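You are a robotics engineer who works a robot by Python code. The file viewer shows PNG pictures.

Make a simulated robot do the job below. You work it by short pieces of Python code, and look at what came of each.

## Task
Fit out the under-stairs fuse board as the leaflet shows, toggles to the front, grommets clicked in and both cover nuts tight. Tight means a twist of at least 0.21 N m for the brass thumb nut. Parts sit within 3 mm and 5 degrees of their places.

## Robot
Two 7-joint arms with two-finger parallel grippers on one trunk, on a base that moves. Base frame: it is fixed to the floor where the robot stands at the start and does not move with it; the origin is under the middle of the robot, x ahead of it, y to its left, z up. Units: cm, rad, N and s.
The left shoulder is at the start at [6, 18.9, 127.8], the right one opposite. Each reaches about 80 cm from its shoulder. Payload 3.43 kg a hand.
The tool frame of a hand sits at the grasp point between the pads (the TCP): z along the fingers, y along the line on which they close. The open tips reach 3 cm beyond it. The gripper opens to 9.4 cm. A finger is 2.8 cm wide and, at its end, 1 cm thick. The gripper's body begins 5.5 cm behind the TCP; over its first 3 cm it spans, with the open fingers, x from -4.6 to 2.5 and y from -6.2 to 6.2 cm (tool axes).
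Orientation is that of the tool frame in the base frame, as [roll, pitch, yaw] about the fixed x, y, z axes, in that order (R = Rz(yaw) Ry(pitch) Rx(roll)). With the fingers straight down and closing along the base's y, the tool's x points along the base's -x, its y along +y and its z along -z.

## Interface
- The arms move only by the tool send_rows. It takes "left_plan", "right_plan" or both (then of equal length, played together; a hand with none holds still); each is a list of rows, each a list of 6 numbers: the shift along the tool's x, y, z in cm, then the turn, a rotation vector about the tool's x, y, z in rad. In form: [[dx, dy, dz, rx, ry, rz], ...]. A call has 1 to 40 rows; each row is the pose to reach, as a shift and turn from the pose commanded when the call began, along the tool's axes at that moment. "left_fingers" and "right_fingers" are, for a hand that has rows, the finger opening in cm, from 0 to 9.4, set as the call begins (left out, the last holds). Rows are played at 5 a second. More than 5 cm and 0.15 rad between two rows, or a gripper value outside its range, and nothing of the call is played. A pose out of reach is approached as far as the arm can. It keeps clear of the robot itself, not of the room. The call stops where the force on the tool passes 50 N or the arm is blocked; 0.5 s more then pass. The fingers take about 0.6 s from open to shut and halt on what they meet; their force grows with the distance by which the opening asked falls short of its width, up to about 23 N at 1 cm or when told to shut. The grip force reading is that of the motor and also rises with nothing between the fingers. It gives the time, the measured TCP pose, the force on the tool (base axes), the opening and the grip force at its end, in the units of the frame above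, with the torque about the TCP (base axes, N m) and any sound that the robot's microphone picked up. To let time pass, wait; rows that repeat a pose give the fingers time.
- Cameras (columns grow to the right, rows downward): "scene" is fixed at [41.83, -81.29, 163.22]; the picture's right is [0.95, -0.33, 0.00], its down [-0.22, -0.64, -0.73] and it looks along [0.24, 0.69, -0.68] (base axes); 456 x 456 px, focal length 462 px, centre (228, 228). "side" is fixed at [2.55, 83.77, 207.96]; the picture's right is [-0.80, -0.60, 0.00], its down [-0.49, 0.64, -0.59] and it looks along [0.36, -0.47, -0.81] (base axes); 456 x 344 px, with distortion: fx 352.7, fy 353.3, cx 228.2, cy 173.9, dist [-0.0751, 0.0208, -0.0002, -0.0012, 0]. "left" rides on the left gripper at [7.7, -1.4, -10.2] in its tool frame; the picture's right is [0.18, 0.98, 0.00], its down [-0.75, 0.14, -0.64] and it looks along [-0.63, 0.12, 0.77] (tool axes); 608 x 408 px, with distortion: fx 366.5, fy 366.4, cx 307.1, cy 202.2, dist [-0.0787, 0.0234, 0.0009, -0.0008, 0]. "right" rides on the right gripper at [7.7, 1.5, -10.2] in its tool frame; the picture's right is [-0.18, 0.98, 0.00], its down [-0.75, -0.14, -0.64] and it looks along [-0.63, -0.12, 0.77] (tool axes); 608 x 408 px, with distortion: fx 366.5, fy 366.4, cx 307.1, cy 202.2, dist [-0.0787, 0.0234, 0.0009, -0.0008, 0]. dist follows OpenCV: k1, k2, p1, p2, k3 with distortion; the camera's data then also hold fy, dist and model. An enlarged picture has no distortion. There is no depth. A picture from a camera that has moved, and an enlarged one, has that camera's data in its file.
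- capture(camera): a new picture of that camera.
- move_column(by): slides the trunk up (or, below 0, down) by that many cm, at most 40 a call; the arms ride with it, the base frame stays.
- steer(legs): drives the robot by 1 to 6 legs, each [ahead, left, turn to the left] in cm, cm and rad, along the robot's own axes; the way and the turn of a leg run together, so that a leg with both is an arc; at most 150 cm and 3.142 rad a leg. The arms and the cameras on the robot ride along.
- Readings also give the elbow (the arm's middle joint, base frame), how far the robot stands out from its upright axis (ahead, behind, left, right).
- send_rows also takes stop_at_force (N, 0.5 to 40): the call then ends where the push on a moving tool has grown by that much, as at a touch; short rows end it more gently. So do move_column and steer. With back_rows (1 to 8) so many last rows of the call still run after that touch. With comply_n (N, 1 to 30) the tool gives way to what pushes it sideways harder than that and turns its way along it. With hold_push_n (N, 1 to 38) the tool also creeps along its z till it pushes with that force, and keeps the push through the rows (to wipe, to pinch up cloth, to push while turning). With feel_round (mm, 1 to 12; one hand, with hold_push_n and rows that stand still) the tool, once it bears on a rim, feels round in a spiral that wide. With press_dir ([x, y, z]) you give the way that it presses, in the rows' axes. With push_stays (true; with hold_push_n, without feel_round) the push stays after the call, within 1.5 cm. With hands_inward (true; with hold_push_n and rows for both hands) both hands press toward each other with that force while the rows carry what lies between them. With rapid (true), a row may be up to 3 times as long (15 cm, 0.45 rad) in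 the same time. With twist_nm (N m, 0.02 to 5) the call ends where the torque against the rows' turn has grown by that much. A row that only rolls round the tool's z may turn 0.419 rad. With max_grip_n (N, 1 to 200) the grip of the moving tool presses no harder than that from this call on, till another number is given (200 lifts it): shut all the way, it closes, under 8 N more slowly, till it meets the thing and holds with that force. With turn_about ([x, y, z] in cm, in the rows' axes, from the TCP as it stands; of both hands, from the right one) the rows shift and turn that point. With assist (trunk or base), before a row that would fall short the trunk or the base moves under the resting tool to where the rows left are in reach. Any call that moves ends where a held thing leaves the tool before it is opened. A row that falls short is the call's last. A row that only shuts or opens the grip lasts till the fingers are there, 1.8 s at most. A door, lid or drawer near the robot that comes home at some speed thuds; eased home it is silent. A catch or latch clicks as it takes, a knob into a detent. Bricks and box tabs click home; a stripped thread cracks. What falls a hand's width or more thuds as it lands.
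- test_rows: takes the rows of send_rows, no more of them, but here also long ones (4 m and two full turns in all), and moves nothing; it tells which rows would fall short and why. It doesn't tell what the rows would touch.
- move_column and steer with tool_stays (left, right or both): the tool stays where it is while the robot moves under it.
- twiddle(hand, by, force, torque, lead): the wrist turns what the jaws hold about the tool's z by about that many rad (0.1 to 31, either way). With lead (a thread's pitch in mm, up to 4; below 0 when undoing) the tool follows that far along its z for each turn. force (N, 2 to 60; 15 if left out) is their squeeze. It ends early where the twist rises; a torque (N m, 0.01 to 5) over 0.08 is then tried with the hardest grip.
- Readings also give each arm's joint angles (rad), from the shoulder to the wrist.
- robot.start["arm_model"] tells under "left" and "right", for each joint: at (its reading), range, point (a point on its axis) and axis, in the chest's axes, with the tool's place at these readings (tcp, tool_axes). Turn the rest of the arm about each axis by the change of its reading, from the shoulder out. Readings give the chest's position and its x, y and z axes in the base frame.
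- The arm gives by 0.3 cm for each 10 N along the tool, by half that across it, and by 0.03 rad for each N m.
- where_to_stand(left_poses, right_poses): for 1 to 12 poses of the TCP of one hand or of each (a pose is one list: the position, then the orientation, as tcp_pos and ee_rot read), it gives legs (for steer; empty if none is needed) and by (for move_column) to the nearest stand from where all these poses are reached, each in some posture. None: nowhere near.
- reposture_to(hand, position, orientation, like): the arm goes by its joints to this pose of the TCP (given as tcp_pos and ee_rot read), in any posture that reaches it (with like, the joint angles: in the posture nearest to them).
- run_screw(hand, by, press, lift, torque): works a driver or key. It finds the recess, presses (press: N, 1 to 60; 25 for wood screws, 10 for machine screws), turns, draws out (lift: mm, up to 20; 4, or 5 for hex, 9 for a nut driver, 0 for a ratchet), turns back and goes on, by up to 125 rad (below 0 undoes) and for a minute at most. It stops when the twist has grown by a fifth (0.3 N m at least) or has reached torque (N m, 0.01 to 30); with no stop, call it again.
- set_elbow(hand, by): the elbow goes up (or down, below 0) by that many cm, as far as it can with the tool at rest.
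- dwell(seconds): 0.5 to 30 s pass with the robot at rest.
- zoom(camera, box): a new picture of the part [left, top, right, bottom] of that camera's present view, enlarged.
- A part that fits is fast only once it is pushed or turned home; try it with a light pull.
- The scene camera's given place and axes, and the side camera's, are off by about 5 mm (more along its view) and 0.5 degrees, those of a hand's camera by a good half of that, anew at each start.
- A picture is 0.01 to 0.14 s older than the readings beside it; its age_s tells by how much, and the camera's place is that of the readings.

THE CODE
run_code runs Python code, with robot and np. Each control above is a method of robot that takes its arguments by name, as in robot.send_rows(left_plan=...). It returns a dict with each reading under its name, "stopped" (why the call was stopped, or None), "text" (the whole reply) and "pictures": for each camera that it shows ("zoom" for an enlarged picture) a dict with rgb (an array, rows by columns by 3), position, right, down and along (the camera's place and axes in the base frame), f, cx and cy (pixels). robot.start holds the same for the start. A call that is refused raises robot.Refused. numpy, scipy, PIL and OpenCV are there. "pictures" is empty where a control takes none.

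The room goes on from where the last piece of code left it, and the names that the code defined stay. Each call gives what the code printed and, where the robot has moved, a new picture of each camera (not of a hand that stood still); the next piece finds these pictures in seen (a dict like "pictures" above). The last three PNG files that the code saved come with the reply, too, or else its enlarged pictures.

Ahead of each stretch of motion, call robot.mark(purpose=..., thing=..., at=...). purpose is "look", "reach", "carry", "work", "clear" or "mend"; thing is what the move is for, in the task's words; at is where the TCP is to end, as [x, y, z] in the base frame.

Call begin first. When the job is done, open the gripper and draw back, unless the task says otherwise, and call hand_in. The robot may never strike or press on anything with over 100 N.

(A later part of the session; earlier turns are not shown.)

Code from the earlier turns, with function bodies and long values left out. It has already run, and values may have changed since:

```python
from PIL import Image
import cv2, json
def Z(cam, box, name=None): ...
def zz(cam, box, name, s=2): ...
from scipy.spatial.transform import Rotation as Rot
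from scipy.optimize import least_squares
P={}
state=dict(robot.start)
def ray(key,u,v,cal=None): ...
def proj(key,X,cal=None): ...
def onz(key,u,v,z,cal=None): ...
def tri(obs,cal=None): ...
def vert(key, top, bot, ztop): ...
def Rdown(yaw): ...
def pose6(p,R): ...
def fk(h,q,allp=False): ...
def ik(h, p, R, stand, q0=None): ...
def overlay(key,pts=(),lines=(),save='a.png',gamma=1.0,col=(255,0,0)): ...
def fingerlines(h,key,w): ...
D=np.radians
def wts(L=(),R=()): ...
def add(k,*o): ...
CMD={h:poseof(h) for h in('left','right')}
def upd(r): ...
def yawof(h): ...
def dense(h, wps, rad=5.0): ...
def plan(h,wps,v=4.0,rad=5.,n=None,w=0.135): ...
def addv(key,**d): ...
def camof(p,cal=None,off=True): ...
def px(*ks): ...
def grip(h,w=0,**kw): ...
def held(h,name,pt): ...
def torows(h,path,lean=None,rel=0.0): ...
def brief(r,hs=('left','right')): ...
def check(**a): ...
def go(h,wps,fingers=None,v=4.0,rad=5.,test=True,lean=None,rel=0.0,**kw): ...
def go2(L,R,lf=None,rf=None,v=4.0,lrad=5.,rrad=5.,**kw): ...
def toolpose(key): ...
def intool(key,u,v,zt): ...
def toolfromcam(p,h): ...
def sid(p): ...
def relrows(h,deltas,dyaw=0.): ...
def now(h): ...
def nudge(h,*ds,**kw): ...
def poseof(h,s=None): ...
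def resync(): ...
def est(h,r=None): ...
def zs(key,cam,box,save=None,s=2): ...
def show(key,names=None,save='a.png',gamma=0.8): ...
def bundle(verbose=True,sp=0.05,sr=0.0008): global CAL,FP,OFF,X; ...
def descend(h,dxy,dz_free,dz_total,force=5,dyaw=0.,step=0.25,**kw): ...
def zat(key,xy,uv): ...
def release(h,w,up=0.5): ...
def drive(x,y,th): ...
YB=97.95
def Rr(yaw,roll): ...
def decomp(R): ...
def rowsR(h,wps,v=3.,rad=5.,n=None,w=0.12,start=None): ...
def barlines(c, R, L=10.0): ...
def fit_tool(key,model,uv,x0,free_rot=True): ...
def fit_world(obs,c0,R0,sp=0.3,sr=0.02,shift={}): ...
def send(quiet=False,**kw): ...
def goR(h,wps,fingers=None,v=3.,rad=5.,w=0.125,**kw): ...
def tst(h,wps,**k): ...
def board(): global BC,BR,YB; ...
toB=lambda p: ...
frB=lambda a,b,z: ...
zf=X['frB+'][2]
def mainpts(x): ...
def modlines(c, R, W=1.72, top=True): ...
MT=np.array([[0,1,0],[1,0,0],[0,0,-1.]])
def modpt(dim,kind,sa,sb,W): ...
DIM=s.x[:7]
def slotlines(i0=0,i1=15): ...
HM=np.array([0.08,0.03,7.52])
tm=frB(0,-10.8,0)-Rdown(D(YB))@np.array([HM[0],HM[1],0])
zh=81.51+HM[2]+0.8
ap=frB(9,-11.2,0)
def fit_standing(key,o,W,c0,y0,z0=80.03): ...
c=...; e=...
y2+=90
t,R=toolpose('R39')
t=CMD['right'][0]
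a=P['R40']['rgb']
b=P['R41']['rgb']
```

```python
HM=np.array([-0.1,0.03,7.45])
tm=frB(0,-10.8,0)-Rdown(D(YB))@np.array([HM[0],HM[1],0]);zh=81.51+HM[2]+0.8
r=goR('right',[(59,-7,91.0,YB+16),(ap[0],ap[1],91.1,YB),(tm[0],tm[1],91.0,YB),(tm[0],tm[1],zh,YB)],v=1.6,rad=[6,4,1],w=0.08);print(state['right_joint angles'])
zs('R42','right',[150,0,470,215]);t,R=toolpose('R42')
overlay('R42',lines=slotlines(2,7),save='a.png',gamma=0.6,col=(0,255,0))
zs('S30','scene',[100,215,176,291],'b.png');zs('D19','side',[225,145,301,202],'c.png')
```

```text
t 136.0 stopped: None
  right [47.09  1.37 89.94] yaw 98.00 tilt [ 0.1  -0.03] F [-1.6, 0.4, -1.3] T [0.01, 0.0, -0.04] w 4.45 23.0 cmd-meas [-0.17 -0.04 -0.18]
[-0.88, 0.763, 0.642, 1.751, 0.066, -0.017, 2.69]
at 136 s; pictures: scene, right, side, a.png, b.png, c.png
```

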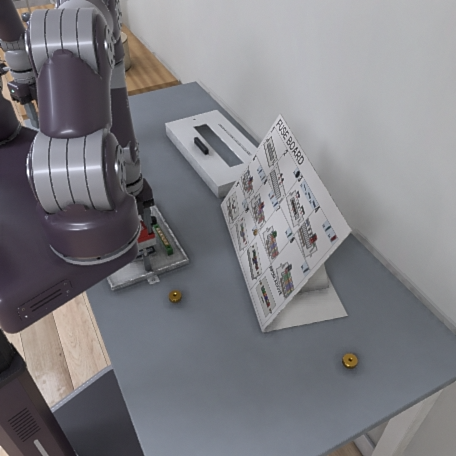

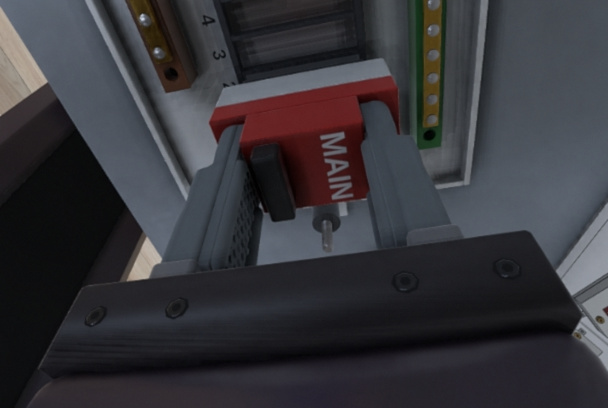

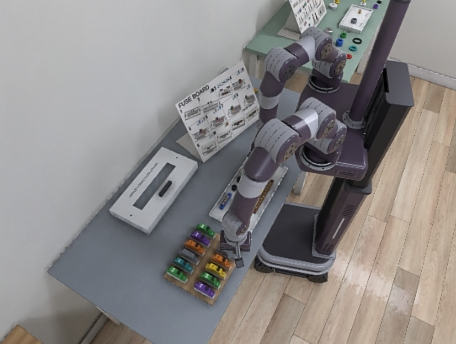

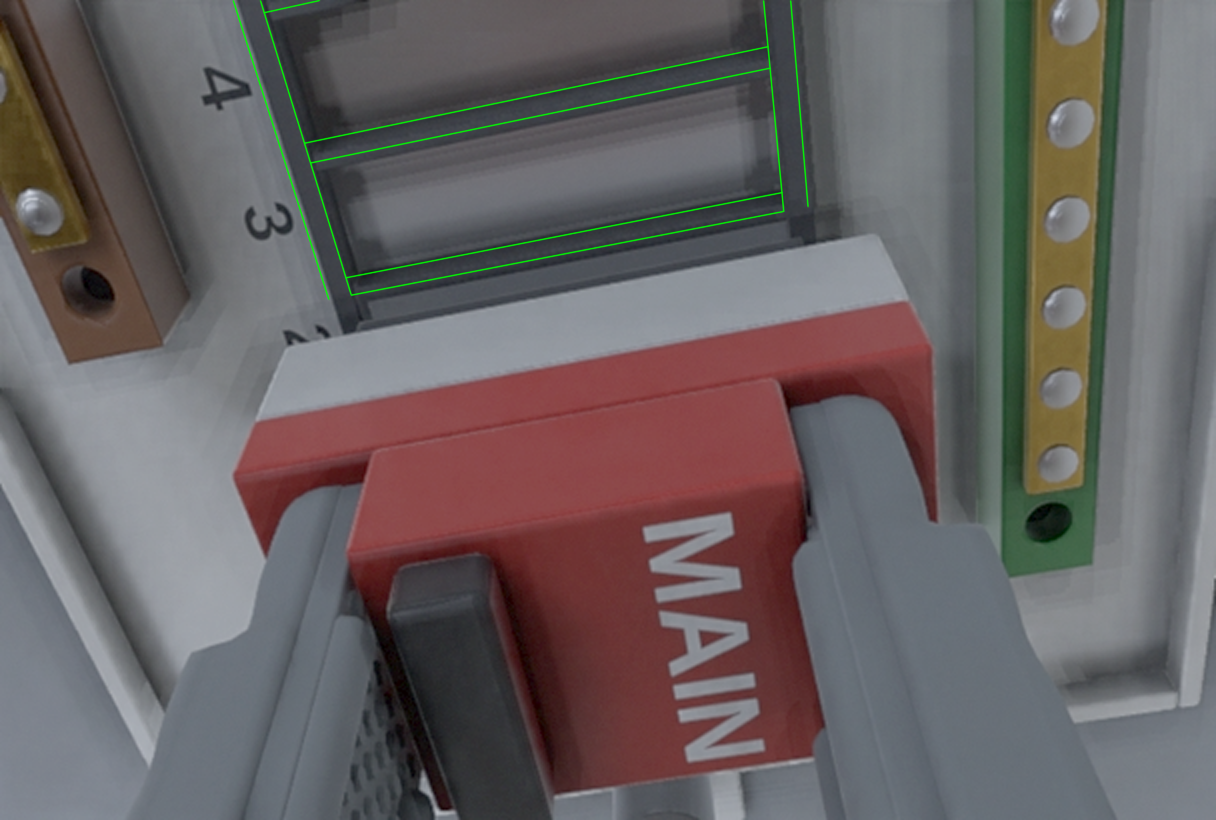

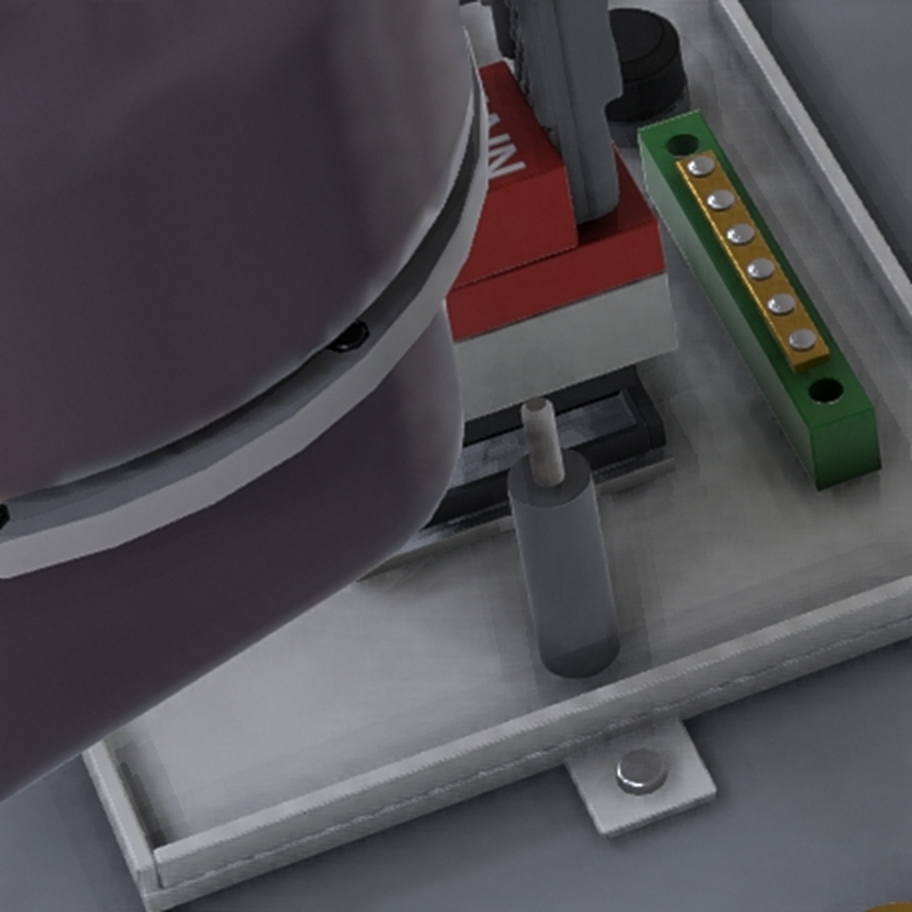

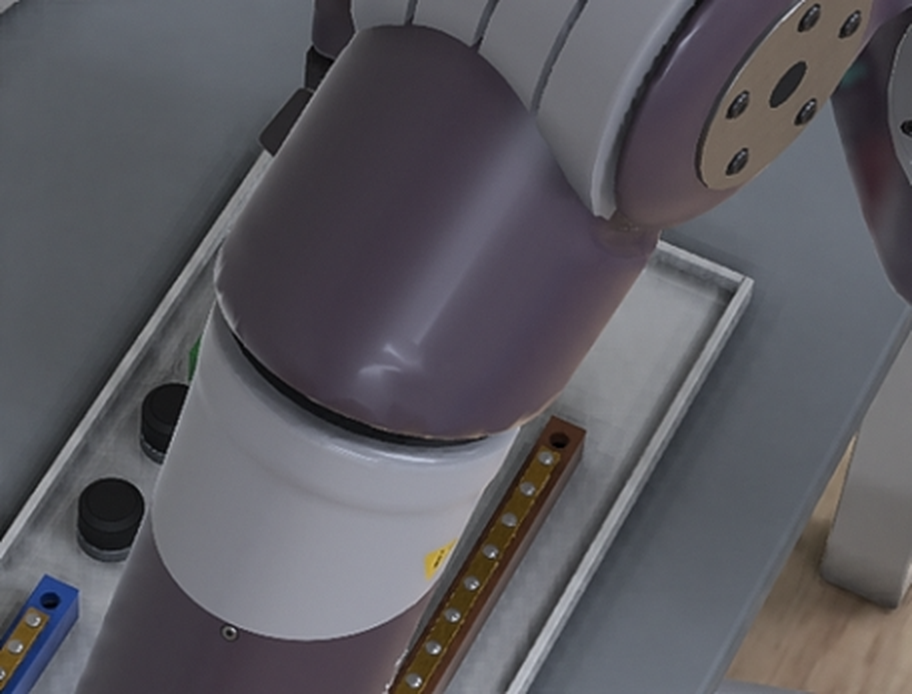

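```python
from scipy.ndimage import map_coordinates, gaussian_filter1d
def edgefit(key,edges,c0,R0,sp=(0.2,0.2,0.12),sr=(0.002,0.002,0.004),radii=(14,7,4),draw=None,minstr=0.012,verbose=True):
    """edges: (p, q, bright, nseg): model segment p-q, 'bright' a model point on the brighter side (None: either). Returns c,R."""
    p_=P[key];img=np.log(p_['rgb'].astype(float)+6);s=p_['s'];H,Wd=img.shape[:2]
    x=np.zeros(6);pose=lambda x:(c0+x[:3],Rot.from_rotvec(x[3:]).as_matrix()@R0)
    segs=[]
    for p,q,b,n in edges:
        p=np.array(p,float);q=np.array(q,float)
        for i in range(n): segs.append((p+(q-p)*i/n,p+(q-p)*(i+1)/n,None if b is None else np.array(b,float)))
    for rad in radii:
        c,R=pose(x);meas=[]
        for p,q,b in segs:
            u,v=proj(key,np.array([c+R@p,c+R@q]));d=v-u;Ln=np.linalg.norm(d)
            if Ln<6 or min(u.min(),v.min())<rad+4 or max(u[0],v[0])>Wd*s-rad-4 or max(u[1],v[1])>H*s-rad-4: continue
            n=np.array([-d[1],d[0]])/Ln;off=np.arange(-rad-3,rad+3.01,0.5);tt=np.linspace(0.05,0.95,max(6,int(Ln/3)))
            G=u+tt[:,None,None]*d+off[None,:,None]*n
            prof=np.stack([map_coordinates(img[...,k],[G[...,1]/s-0.5,G[...,0]/s-0.5],order=1).mean(0) for k in range(3)],1)
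            g=gaussian_filter1d(prof,2.0,axis=0,order=1)*2
            if b is None: sc=np.linalg.norm(g,axis=1)/1.732
            else:
                m=(p+q)/2;sg=np.sign((proj(key,c+R@(m+0.05*b))-proj(key,c+R@m))@n);sc=g.mean(1)*sg
            sc=sc[6:-6];o=off[6:-6];w=sc*np.exp(-0.5*(o/(1.2*rad))**2);k=int(w.argmax())
            if k in(0,len(sc)-1) or sc[k]<minstr: continue
            den=sc[k-1]-2*sc[k]+sc[k+1];dk=np.clip(0.5*(sc[k-1]-sc[k+1])/den,-1,1) if den<0 else 0
            meas.append(((p+q)/2,proj(key,c+R@((p+q)/2))+n*(o[k]+0.5*dk),n))
        M=np.array([m[0] for m in meas]);U=np.array([m[1] for m in meas]);N=np.array([m[2] for m in meas])
        def f(x):
            c,R=pose(x);return np.r_[((proj(key,c+M@R.T)-U)*N).sum(1)/1.0,x[:3]/np.array(sp),x[3:]/np.array(sr)]
        sol=least_squares(f,x,loss='cauchy',f_scale=1.5 if rad<8 else 3,x_scale=[1,1,1,.05,.05,.05]);x=sol.x
    c,R=pose(x);res=sol.fun[:-6]
    if verbose: print('  fit',key,'n',len(res),'of',len(segs),'med',round(float(np.median(np.abs(res))),2),'out',int((np.abs(res)>3).sum()),'shift',x[:3],np.degrees(x[3:]))
    if draw is not None:
        for p,q,b,n in edges:
            w=proj(key,np.array([c+R@np.array(p,float),c+R@np.array(q,float)]))-0.5
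            for e_ in w:
                if np.abs(e_).max()<5000: cv2.circle(draw,tuple(int(a) for a in np.round(e_)),2,(0,255,0),-1)
        for u,r_ in zip(U,res): cv2.circle(draw,tuple(int(a) for a in np.round(u-0.5)),3,(0,255,255) if abs(r_)<3 else (255,0,255),1)
    return c,R
def slotedges(i0,i1):
    E=[]
    for i in range(i0,i1+1):
        b=-12.6+1.8*i
        E.append(((-2.9,b+0.125,zf),(2.9,b+0.125,zf),(0,-1,0),3))
        if i>i0 or True: E.append(((-2.6,b-0.125,zf),(2.6,b-0.125,zf),None,3))
        if i<14:
            for sa in(-1,1):
                E.append(((sa*3.06,b+0.25,zf),(sa*3.06,b+1.55,zf),(sa,0,0),1));E.append(((sa*3.40,b,zf),(sa*3.40,b+1.8,zf),(sa,0,0),1))
    return E
def heldedges(W,offs=False):
    L,Ln,Lf,hb,hs,hn,rec=DIM;w=W/2
    E=[((-L/2+0.1,w,hb),(L/2-0.1,w,hb),(0,0,1),0)]
    E=[((-2.8,w,hb),(2.8,w,hb),(0,0,1),4),((-2.0,w,hs-1.15),(2.0,w,hs-1.15),None,0)]
    top=hb+2.2 if not offs else hb+1.1
    for sa in(-1,1): E.append(((sa*L/2,w,hb+0.15),(sa*L/2,w,top),None,1))
    if not offs:
        for sa in(-1,1): E.append(((sa*L/2,w,hs-1.0),(sa*L/2,w,hs-0.1),None,1))
    E.append(((-0.6,-w,hn),(1.2,-w,hn),None,2))
    return [e for e in E if e[3]]
im=overlay('R42',save=None,gamma=0.55)
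cB,RB=edgefit('R42',slotedges(2,5),BC.copy(),BR.copy(),draw=im) if False else (None,None)
def fit_slots(key,i0,i1,draw=None,**k):
    b0=-12.6+1.8*(i0+0.5);E=[(np.array(p)-[0,b0,zf],np.array(q)-[0,b0,zf],b,n) for p,q,b,n in slotedges(i0,i1)]
    c,R=edgefit(key,E,frB(0,b0,zf),BR.copy(),draw=draw,**k);return (lambda a,b,z:c+R@np.array([a,b-b0,z-zf])),R
SB,RB=fit_slots('R42',2,5,draw=im)
t,R=toolpose('R42');cm,Rm=edgefit('R42',heldedges(3.46),t+R@HM,R@MT,draw=im,sp=(0.2,0.2,0.06),sr=(0.003,0.003,0.003))
print('in tool',R.T@(cm-t),'delta to slot',SB(0,-10.8,zf)-cm,'yaw',np.degrees(Rot.from_matrix(RB@Rm.T).as_rotvec()))
Image.fromarray(im).save('a.png')
```

```text
fit R42 n 14 of 40 med 0.56 out 0 shift [0.06 0.14 0.23] [-0.01 -0.01 -0.04]
  fit R42 n 10 of 10 med 0.28 out 0 shift [-0.04  0.06 -0.03] [0.3  0.01 0.08]
in tool [-0.04  0.    7.48] delta to slot [-0.12  0.11 -0.66] yaw [-0.24  0.1  -0.17]
at 136 s; pictures: a.png
```

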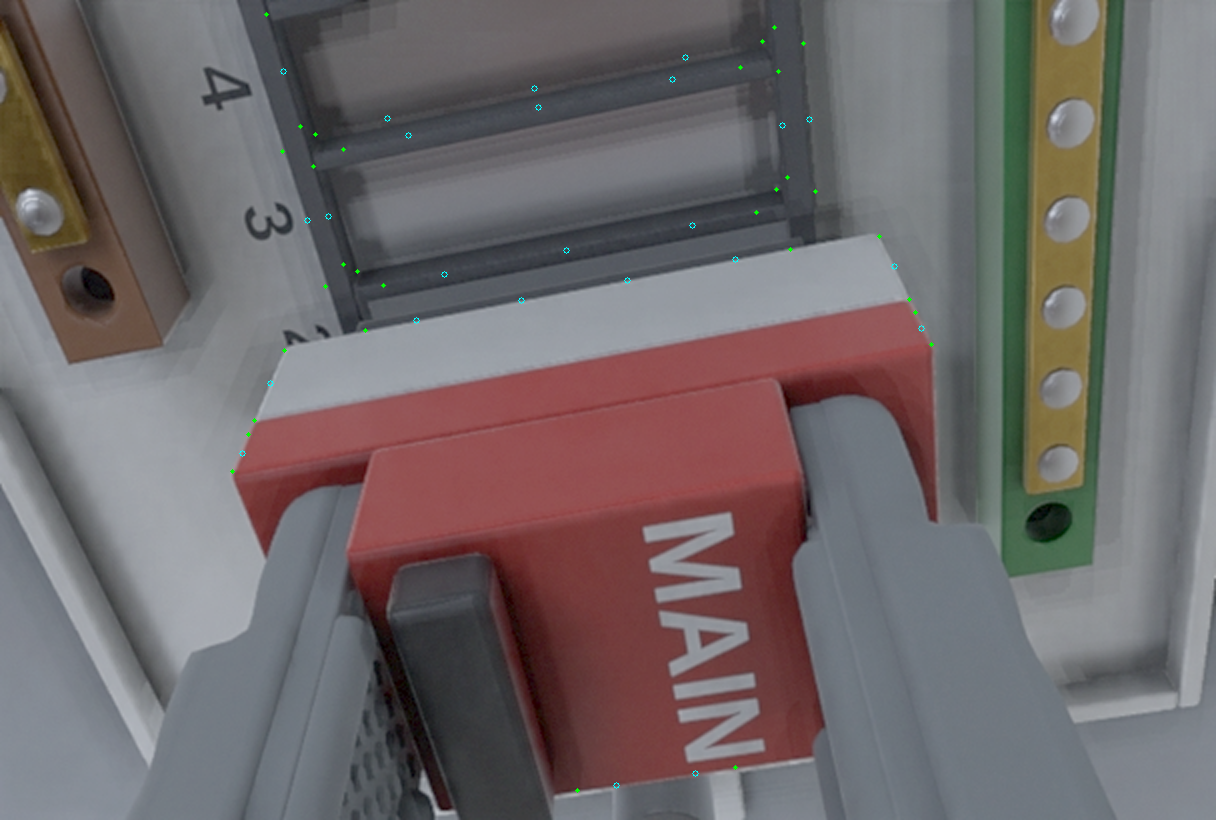

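```python
def stretch(key,lo=2,hi=85):
    p=P[key];g=p['rgb'].astype(float);a,b=np.percentile(g,[lo,hi]);g=np.clip((g-a*0.8)/(b-a*0.8),0,1)**0.7*255
    return cv2.resize(g.astype('uint8'),None,fx=p['s'],fy=p['s'],interpolation=cv2.INTER_CUBIC)
zs('R43','right',[215,0,385,112]);Image.fromarray(stretch('R43',1,70)).save('a.png')
for i in (2,3):
    b=-12.6+1.8*i
    print(i,[proj('R43',frB(a,b+s,z)).round() .tolist() for a in(-3.06,3.06) for s,z in((0.125,80.8),(0.125,zf),(-0.125,zf))])
print([proj('R43',frB(a,-8,zf)).round().tolist() for a in(-3.4,-3.06,3.06,3.4)])
```

```text
2 [[197.0, 478.0], [184.0, 512.0], [194.0, 545.0], [1002.0, 320.0], [1012.0, 351.0], [1016.0, 386.0]]
3 [[121.0, 228.0], [105.0, 257.0], [116.0, 294.0], [975.0, 49.0], [986.0, 73.0], [990.0, 114.0]]
[[101.0, 401.0], [147.0, 392.0], [1000.0, 220.0], [1049.0, 210.0]]
at 136 s; pictures: a.png
```

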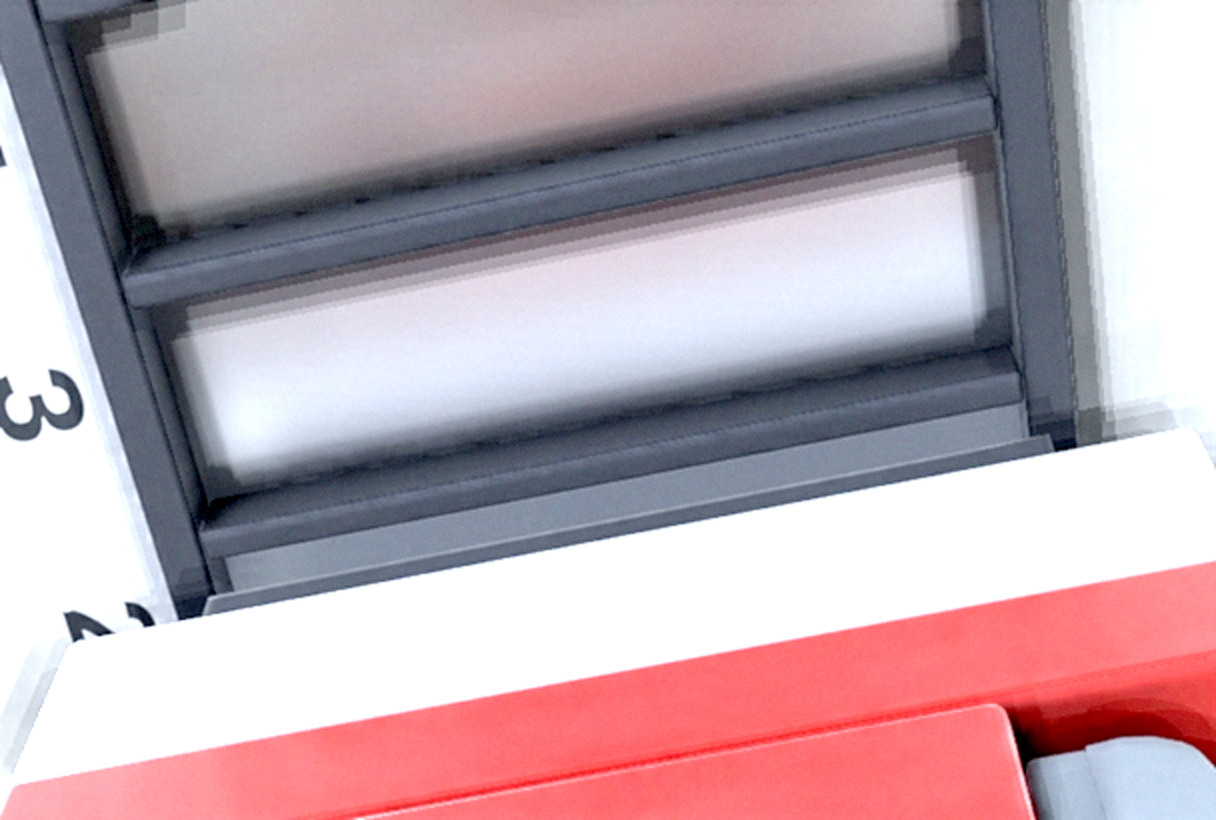

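```python
def slot_from_pts(key,pts,sz=0.08):
    # pts: (rib i, side a, +1 near/-1 far edge, uv)
    def f(x): return np.r_[np.concatenate([proj(key,frB(sa*3.055,-12.6+1.8*i+e*0.12,zf)+x[:3]+x[3]*sa*3.055*BR[:,1])-uv for i,sa,e,uv in pts])/2.,x[2]/sz,x[3]/0.003]
    s=least_squares(f,np.zeros(4));return s.x,np.abs(s.fun).max()
x,e=slot_from_pts('R43',[(2,-1,1,(198,526)),(2,1,1,(1018,370)),(2,-1,-1,(207,557)),(2,1,-1,(1022,402)),(3,-1,1,(120,276)),(3,1,1,(993,95)),(3,-1,-1,(130,308)),(3,1,-1,(996,129))]);print(x,e)
print('foot pred',[proj('R43',cm+Rm@np.array(modpt(DIM,'foot',a,1,3.46))).round() for a in(-1,1)])
fa=onz('R43',208,595,cm[2]);fb_=onz('R43',1047,436,cm[2]);print('foot corners',toB(fa-x[:3]),toB(fb_-x[:3]))
d=frB(0,-10.8,zf)+x[:3]-cm;print('delta',d,BR.T@d)
```

```text
[ 0.06 -0.13 -0.07 -0.  ] 1.669292864515569
foot pred [array([211., 594.]), array([1049.,  432.])]
foot corners [-2.89 -9.05 82.47] [ 3.13 -9.06 82.47]
delta [-0.12 -0.16 -0.96] [-0.14 -0.14 -0.96]
at 136 s; pictures: none, as the robot has not moved
```

```python
robot.mark(purpose='work',thing='main switch',at=[46.97,1.23,88.25])
z0=poseof('right')[0][2]
r=descend('right',(-0.11,-0.15),0.6,2.1,force=5,step=0.25);print('sank',z0-poseof('right')[0][2])
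zs('R44','right',[215,0,385,112]);Image.fromarray(stretch('R44',1,70)).save('a.png')
```

```text
t 138.1 stopped: stopped in row 8 (right hand): the force on the tool changed by as much as was asked; the commanded pose now lies on the row's line, as far along as the tool got
  right [46.96  1.23 88.41] yaw 97.92 tilt [0.1  0.04] F [0.8, 0.8, -2.4] T [0.04, -0.02, -0.01] w 4.45 22.6 cmd-meas [0. 0. 0.]
  > stopped in row 8 (right hand): the force on the tool changed by as much as was asked; the commanded pose now lies on the row's line, as far along as the tool got
sank 1.528968278475432
at 138 s; pictures: scene, right, side, a.png
```

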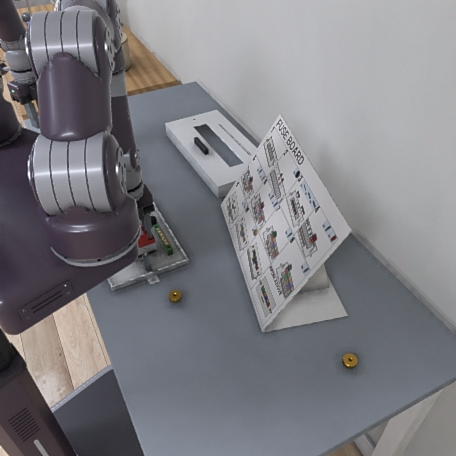

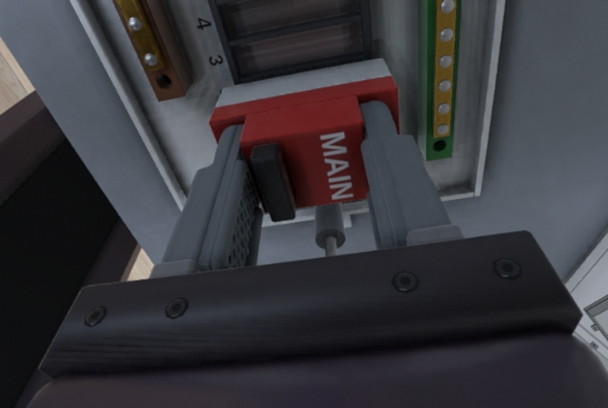

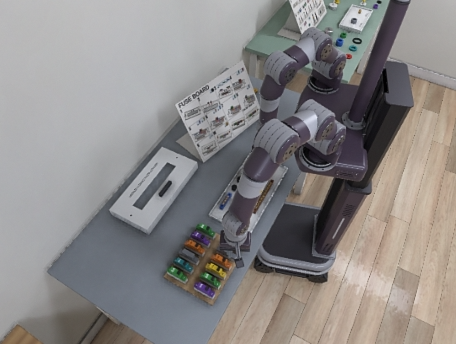

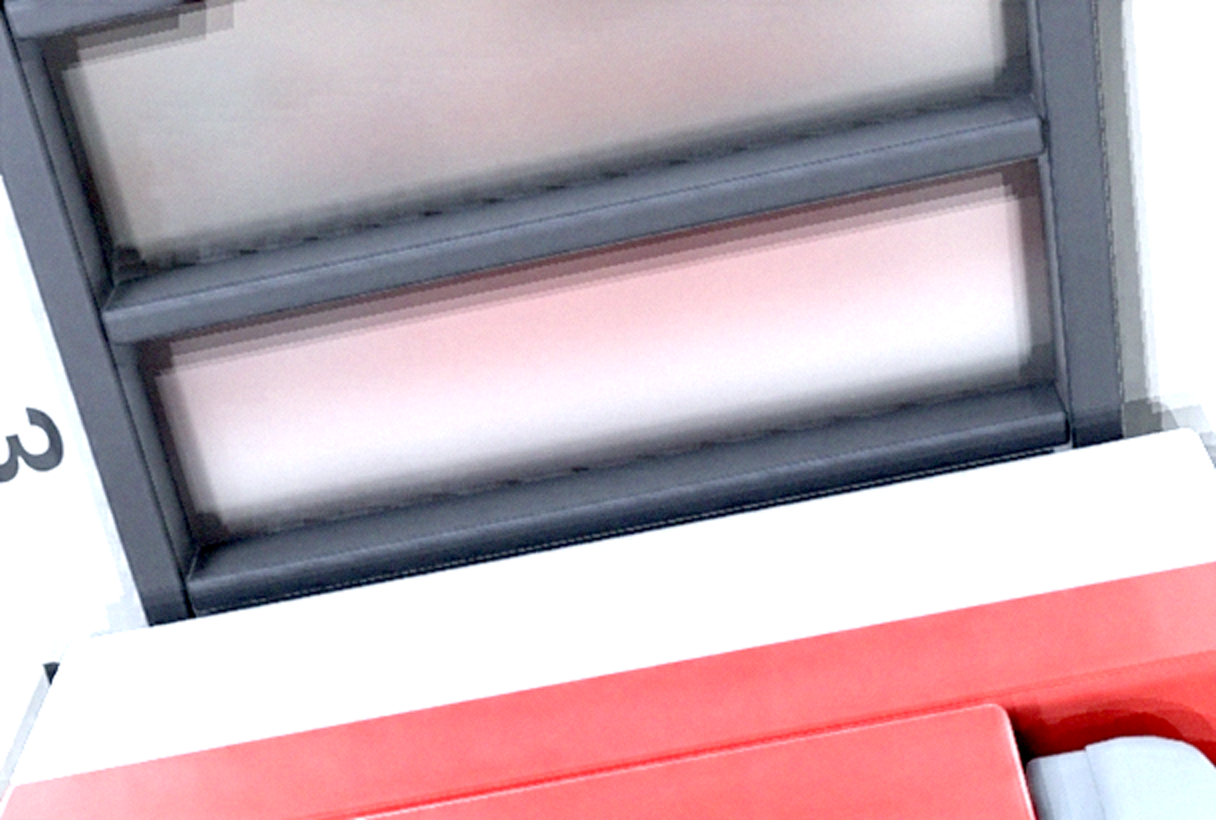

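```python
nudge('right',(0,0,-0.3),(0,0,-0.6))
zs('R45','right',[215,0,385,112]);Image.fromarray(stretch('R45',1,70)).save('a.png')
zs('S31','scene',[100,215,176,291],'b.png')
```

```text
t 138.7 stopped: None
  right [46.96  1.24 88.41] yaw 97.92 tilt [0.07 0.03] F [1.7, 0.8, 14.4] T [-0.11, 0.01, 0.02] w 4.45 22.9 cmd-meas [-0.   -0.01 -0.6 ]
at 139 s; pictures: scene, side, a.png, b.png
```

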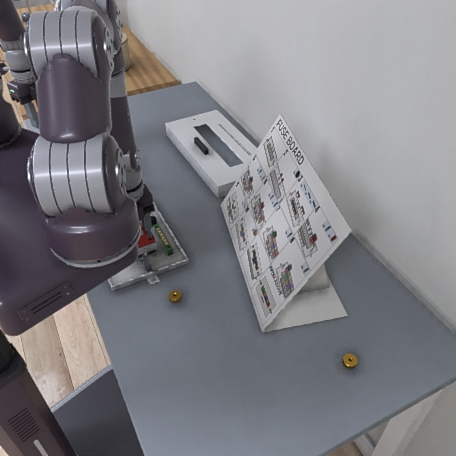

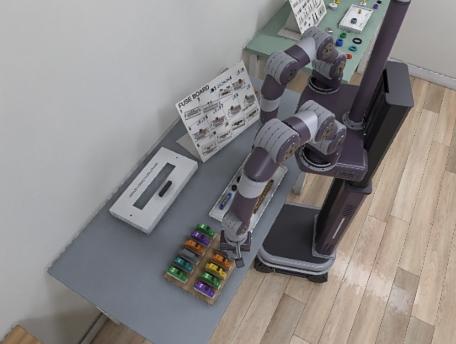

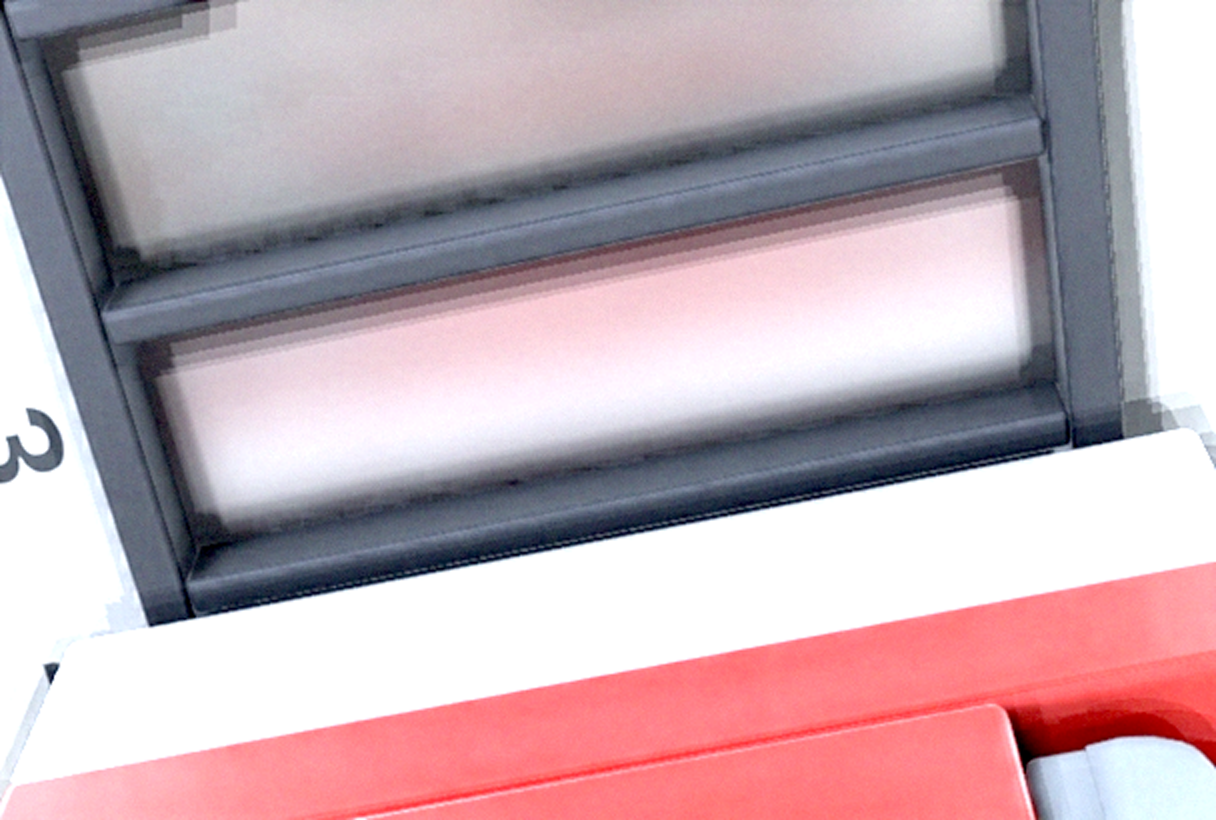

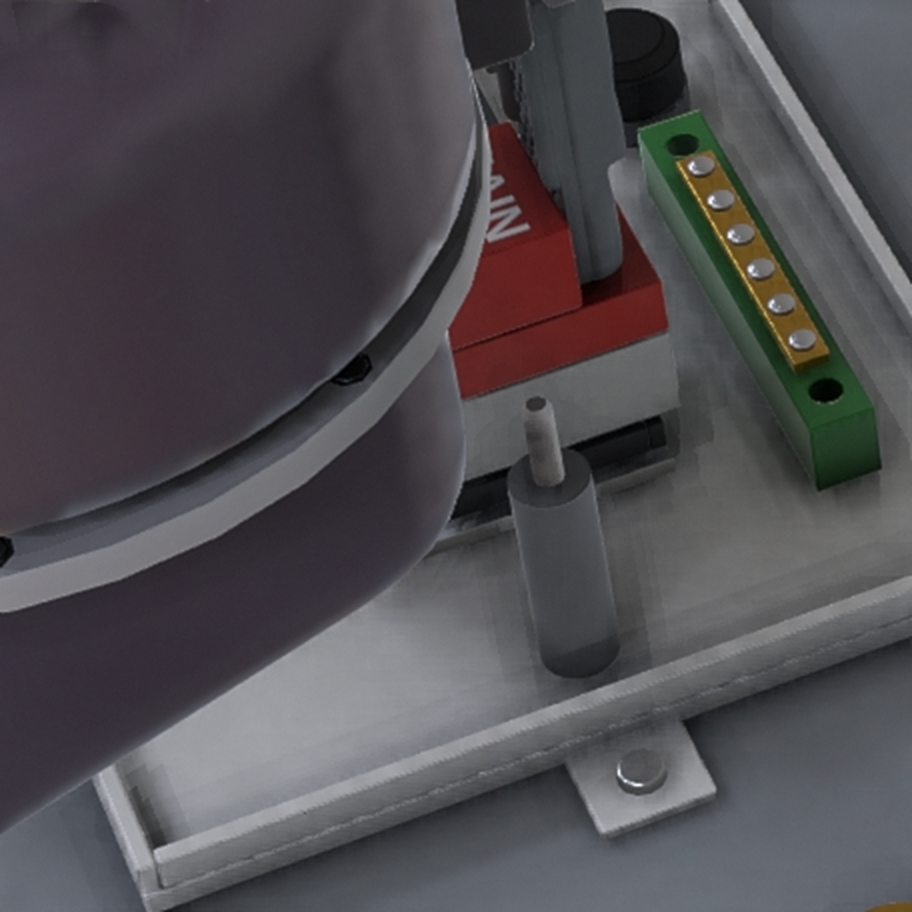

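```python
print('body bottom',zat('S31',frB(3.89,-12.53,0),(679,408)),'shoulder',zat('S31',frB(3.89,-12.53,0),(662,280)),'frame top',zat('S28',frB(3.40,-12.73,0),(664,423)),'frame bottom',zat('S28',frB(3.40,-12.73,0),(666,446)))
top=onz('R32',978,165,zf);print('floor',zat('R32',top,(945,146)));top=onz('R32',884,534,zf);print('floor',zat('R32',top,(862,508)))
x,e=slot_from_pts('R45',[(2,-1,1,(186,581)),(2,1,1,(1068,412)),(3,-1,1,(102,311)),(3,1,1,(1043,116)),(3,-1,-1,(112,344)),(3,1,-1,(1046,152))],sz=0.5);print(x,e)
t,R=toolpose('R45');print('foot z in board terms',(t+R@np.array([-0.04,0,7.48]))[2]-x[2])
```

```text
body bottom (np.float64(81.66), np.float64(4.7)) shoulder (np.float64(85.28), np.float64(1.7)) frame top (np.float64(81.62), np.float64(0.7)) frame bottom (np.float64(80.95), np.float64(2.3))
floor (np.float64(80.96), np.float64(2.0))
floor (np.float64(81.0), np.float64(3.5))
[ 0.07 -0.06  0.02 -0.  ] 2.1552199256753966
foot z in board terms 80.9601827242075
at 139 s; pictures: none, as the robot has not moved
```

```python
robot.mark(purpose='clear',thing='main switch',at=[58,-38.5,100])
release('right',5.8,up=0.6)
t=CMD['right'][0]
goR('right',[(t[0],t[1],96.5,98),(59,-14,99,150),(58.1,-38.5,100,205)],v=4,rad=[4,12],w=0.135)
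robot.mark(purpose='reach',thing='teal module',at=[float(v) for v in frB(5.8,43.7,88.2)])
drive(12,5,0)
for h in('left','right'): CMD[h]=(CMD[h][0],Rdown(D(yawof(h))))
zs('S32','scene',[95,205,171,281],'b.png')
```

```text
t 139.5 stopped: None
  right [46.84  1.28 88.5 ] yaw 97.93 tilt [ 0.   -0.18] F [-1.1, 0.1, -1.0] T [0.01, -0.01, 0.03] w 5.78 0.1 cmd-meas [ 0.12 -0.05 -0.09]
TEST: right hand would fall short: row 14, 15, 16, 17, 18, 19 (row 14: the arm would meet the robot's body; short by 2.4 cm and 0.087 rad; another posture of the arm reaches the last pose; with assist the robot looks for a place from which the rows are in reach)
Traceback (most recent call last):
  File "code85", line 5, in <module>
    goR('right',[(t[0],t[1],96.5,98),(59,-14,99,150),(58.1,-38.5,100,205)],v=4,rad=[4,12],w=0.135)
    ~~~^^^^^^^^^^^^^^^^^^^^^^^^^^^^^^^^^^^^^^^^^^^^^^^^^^^^^^^^^^^^^^^^^^^^^^^^^^^^^^^^^^^^^^^^^^^
  File "code62", line 17, in goR
    rows,_=rowsR(h,[tuple(x)+((0,) if len(x)==4 else ()) for x in wps],v=v,rad=rad,w=w);a={h+'_plan':rows};check(**a)
                                                                                                           ~~~~~^^^^^
  File "code23", line 31, in check
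    if 'every row is in reach' not in t['text']: print('TEST:',t['text']); raise RuntimeError('rows fall short')
                                                                           ^^^^^^^^^^^^^^^^^^^^^^^^^^^^^^^^^^^^^
RuntimeError: rows fall short
at 139 s; pictures: scene, right, side
```

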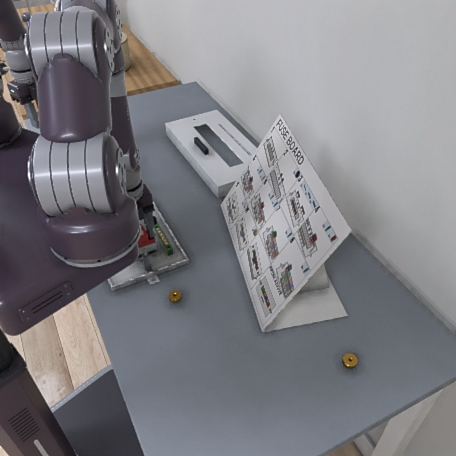

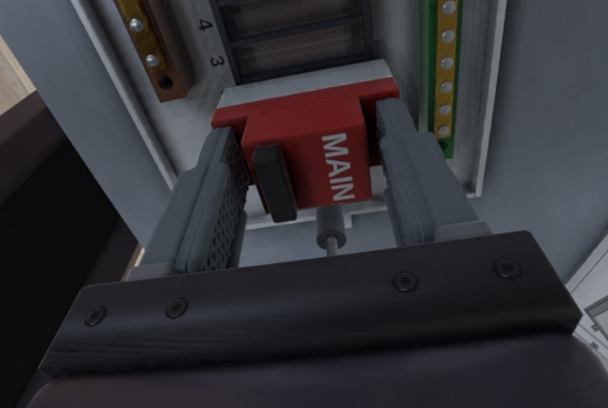

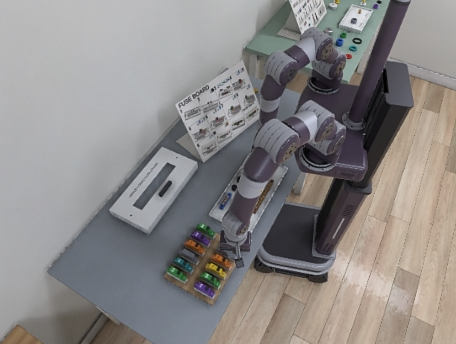

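```python
t=CMD['right'][0]
robot.mark(purpose='clear',thing='main switch',at=[61,-44,95])
goR('right',[(t[0],t[1],95,98),(63.5,-12,95,150),(64,-34,95,190),(61,-44,95,205)],v=4,rad=[4,10,6],w=0.135)
robot.mark(purpose='reach',thing='teal module',at=[float(v) for v in frB(5.8,43.7,88.2)])
drive(12,5,0)
for h in('left','right'): CMD[h]=(CMD[h][0],Rdown(D(yawof(h))))
zs('S32','scene',[95,205,171,281],'b.png')
```

```text
t 144.2 stopped: None
  right [ 60.95 -44.13  94.97] yaw 205.26 tilt [-0.07  0.14] F [-0.3, 0.5, 0.1] T [0.01, -0.03, 0.01] w 5.78 0.0 cmd-meas [0.03 0.09 0.02]
leg [-9.77 21.39] -0.44271668871678116
t 146.3 stopped: None
  left [41.06 55.52 98.67] yaw 97.49 tilt [ 0.24 -0.24] F [-0.4, 0.1, 0.7] T [-0.01, 0.02, -0.01] w 2.31 0.1 cmd-meas [0. 0. 0.]
  right [ 30.45 -37.72  95.07] yaw 179.23 tilt [0.06 0.17] F [0.2, 0.8, 0.1] T [-0.03, -0.01, -0.01] w 5.78 0.0 cmd-meas [0. 0. 0.]
[12.47, 5.02, 126.67] [0.9999, -0.0101, -0.0003]
at 146 s; pictures: scene, right, left, side, b.png
```

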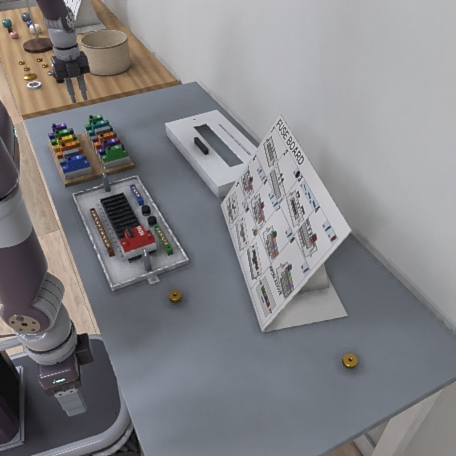

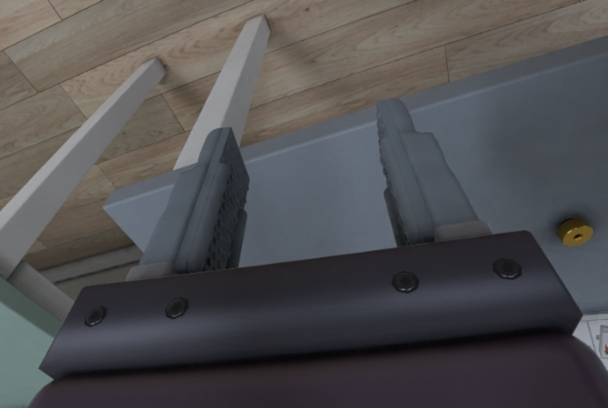

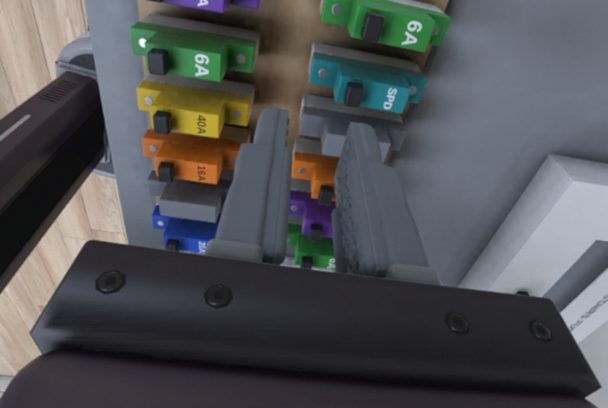

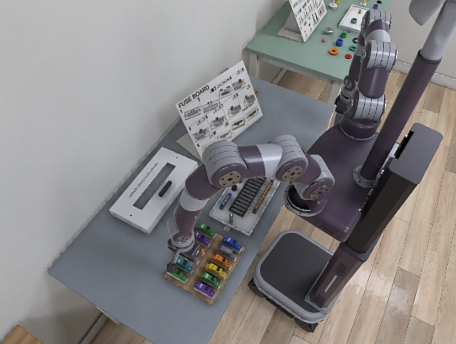

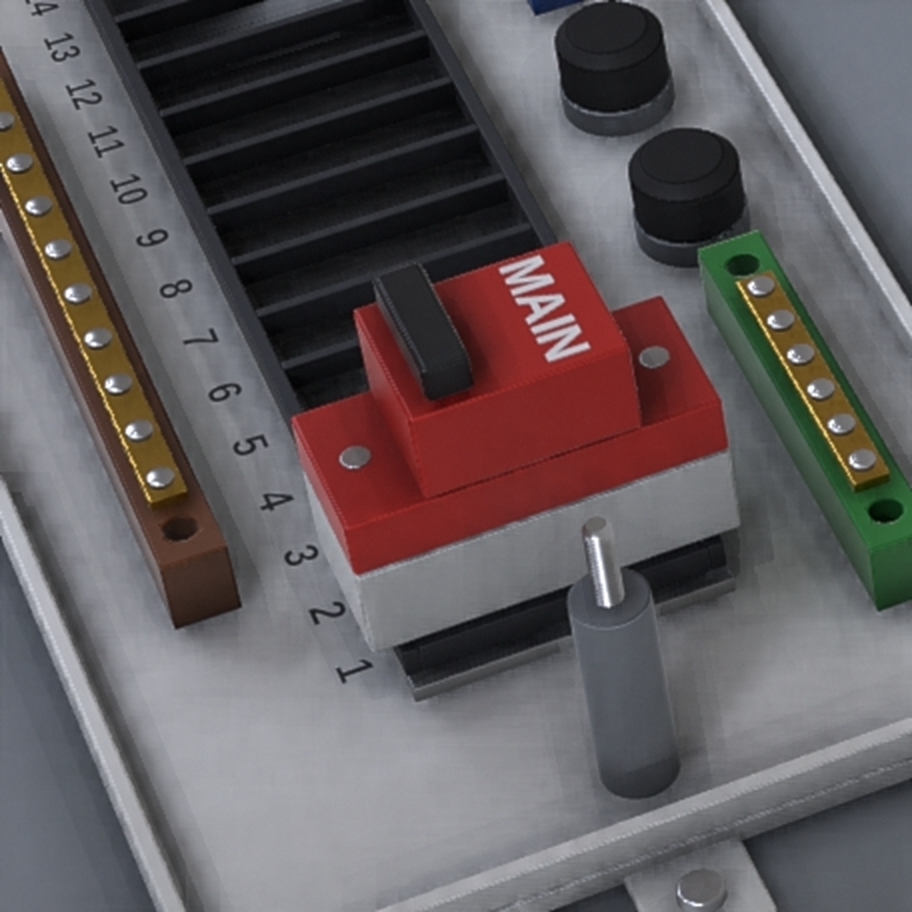

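```python
TRAY={'teal':(5.8,43),'yellow':(-5.83,39),'purpleB':(5.8,31),'purpleF':(-5.83,47),'blue':(-5.83,27),'orangeB':(5.8,35),'orangeF':(-5.83,35),
      'green1':(5.8,27),'green2':(5.8,47),'green3':(-5.83,43),'grayB':(5.8,39),'grayF':(-5.83,31)}
W1=1.66;ZT=80.67;OFFX=0.7;ZG=88.22
def graspose(n): a,b=TRAY[n];return frB(a,b+OFFX,ZG)
def modedges(W=W1,grip=True):
    L,Ln,Lf,hb,hs,hn,rec=DIM;w=W/2
    E=[((-2.8,w,hb),(2.8,w,hb),(0,0,1),4)]
    for sa in(-1,1): E.append(((sa*L/2,w,hb+0.15),(sa*L/2,w,hb+1.2),None,1))
    E+= [((-0.4,-w,hn),(1.4,-w,hn),None,2),((-0.3,w,hn),(1.9,w,hn),None,2)]
    if not grip:
        for sa in(-1,1): E.append(((sa*Ln/2,-w+0.2,hn),(sa*Ln/2,w-0.2,hn),None,1))
    return E
g=graspose('teal');robot.mark(purpose='reach',thing='teal module',at=[float(v) for v in g])
goR('left',[(g[0],g[1],94,YB),(g[0],g[1],g[2],YB)],fingers=6.2,v=2.6,rad=3)
BOX=[165,0,485,215]
zs('M','left',BOX);t,R=toolpose('M');im=overlay('M',save=None,gamma=0.7)
c,Rm=edgefit('M',modedges(grip=False),frB(*TRAY['teal'],ZT),BR.copy(),draw=im,sp=(0.2,0.2,0.1),sr=(0.003,0.003,0.004),radii=(20,9,4))
print('in tool',R.T@(c-t));Image.fromarray(im).save('a.png')
```

```text
t 148.2 stopped: None
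  left [45.35 56.06 88.23] yaw 97.95 tilt [ 0.26 -0.31] F [-0.5, -0.3, -0.5] T [0.01, 0.01, -0.01] w 6.19 0.0 cmd-meas [-0.13 -0.03 -0.  ]
  fit M n 8 of 12 med 0.31 out 0 shift [ 0.13  0.01 -0.04] [-0.41 -0.05  0.08]
in tool [-0.69 -0.1   7.56]
at 148 s; pictures: scene, left, side, a.png
```

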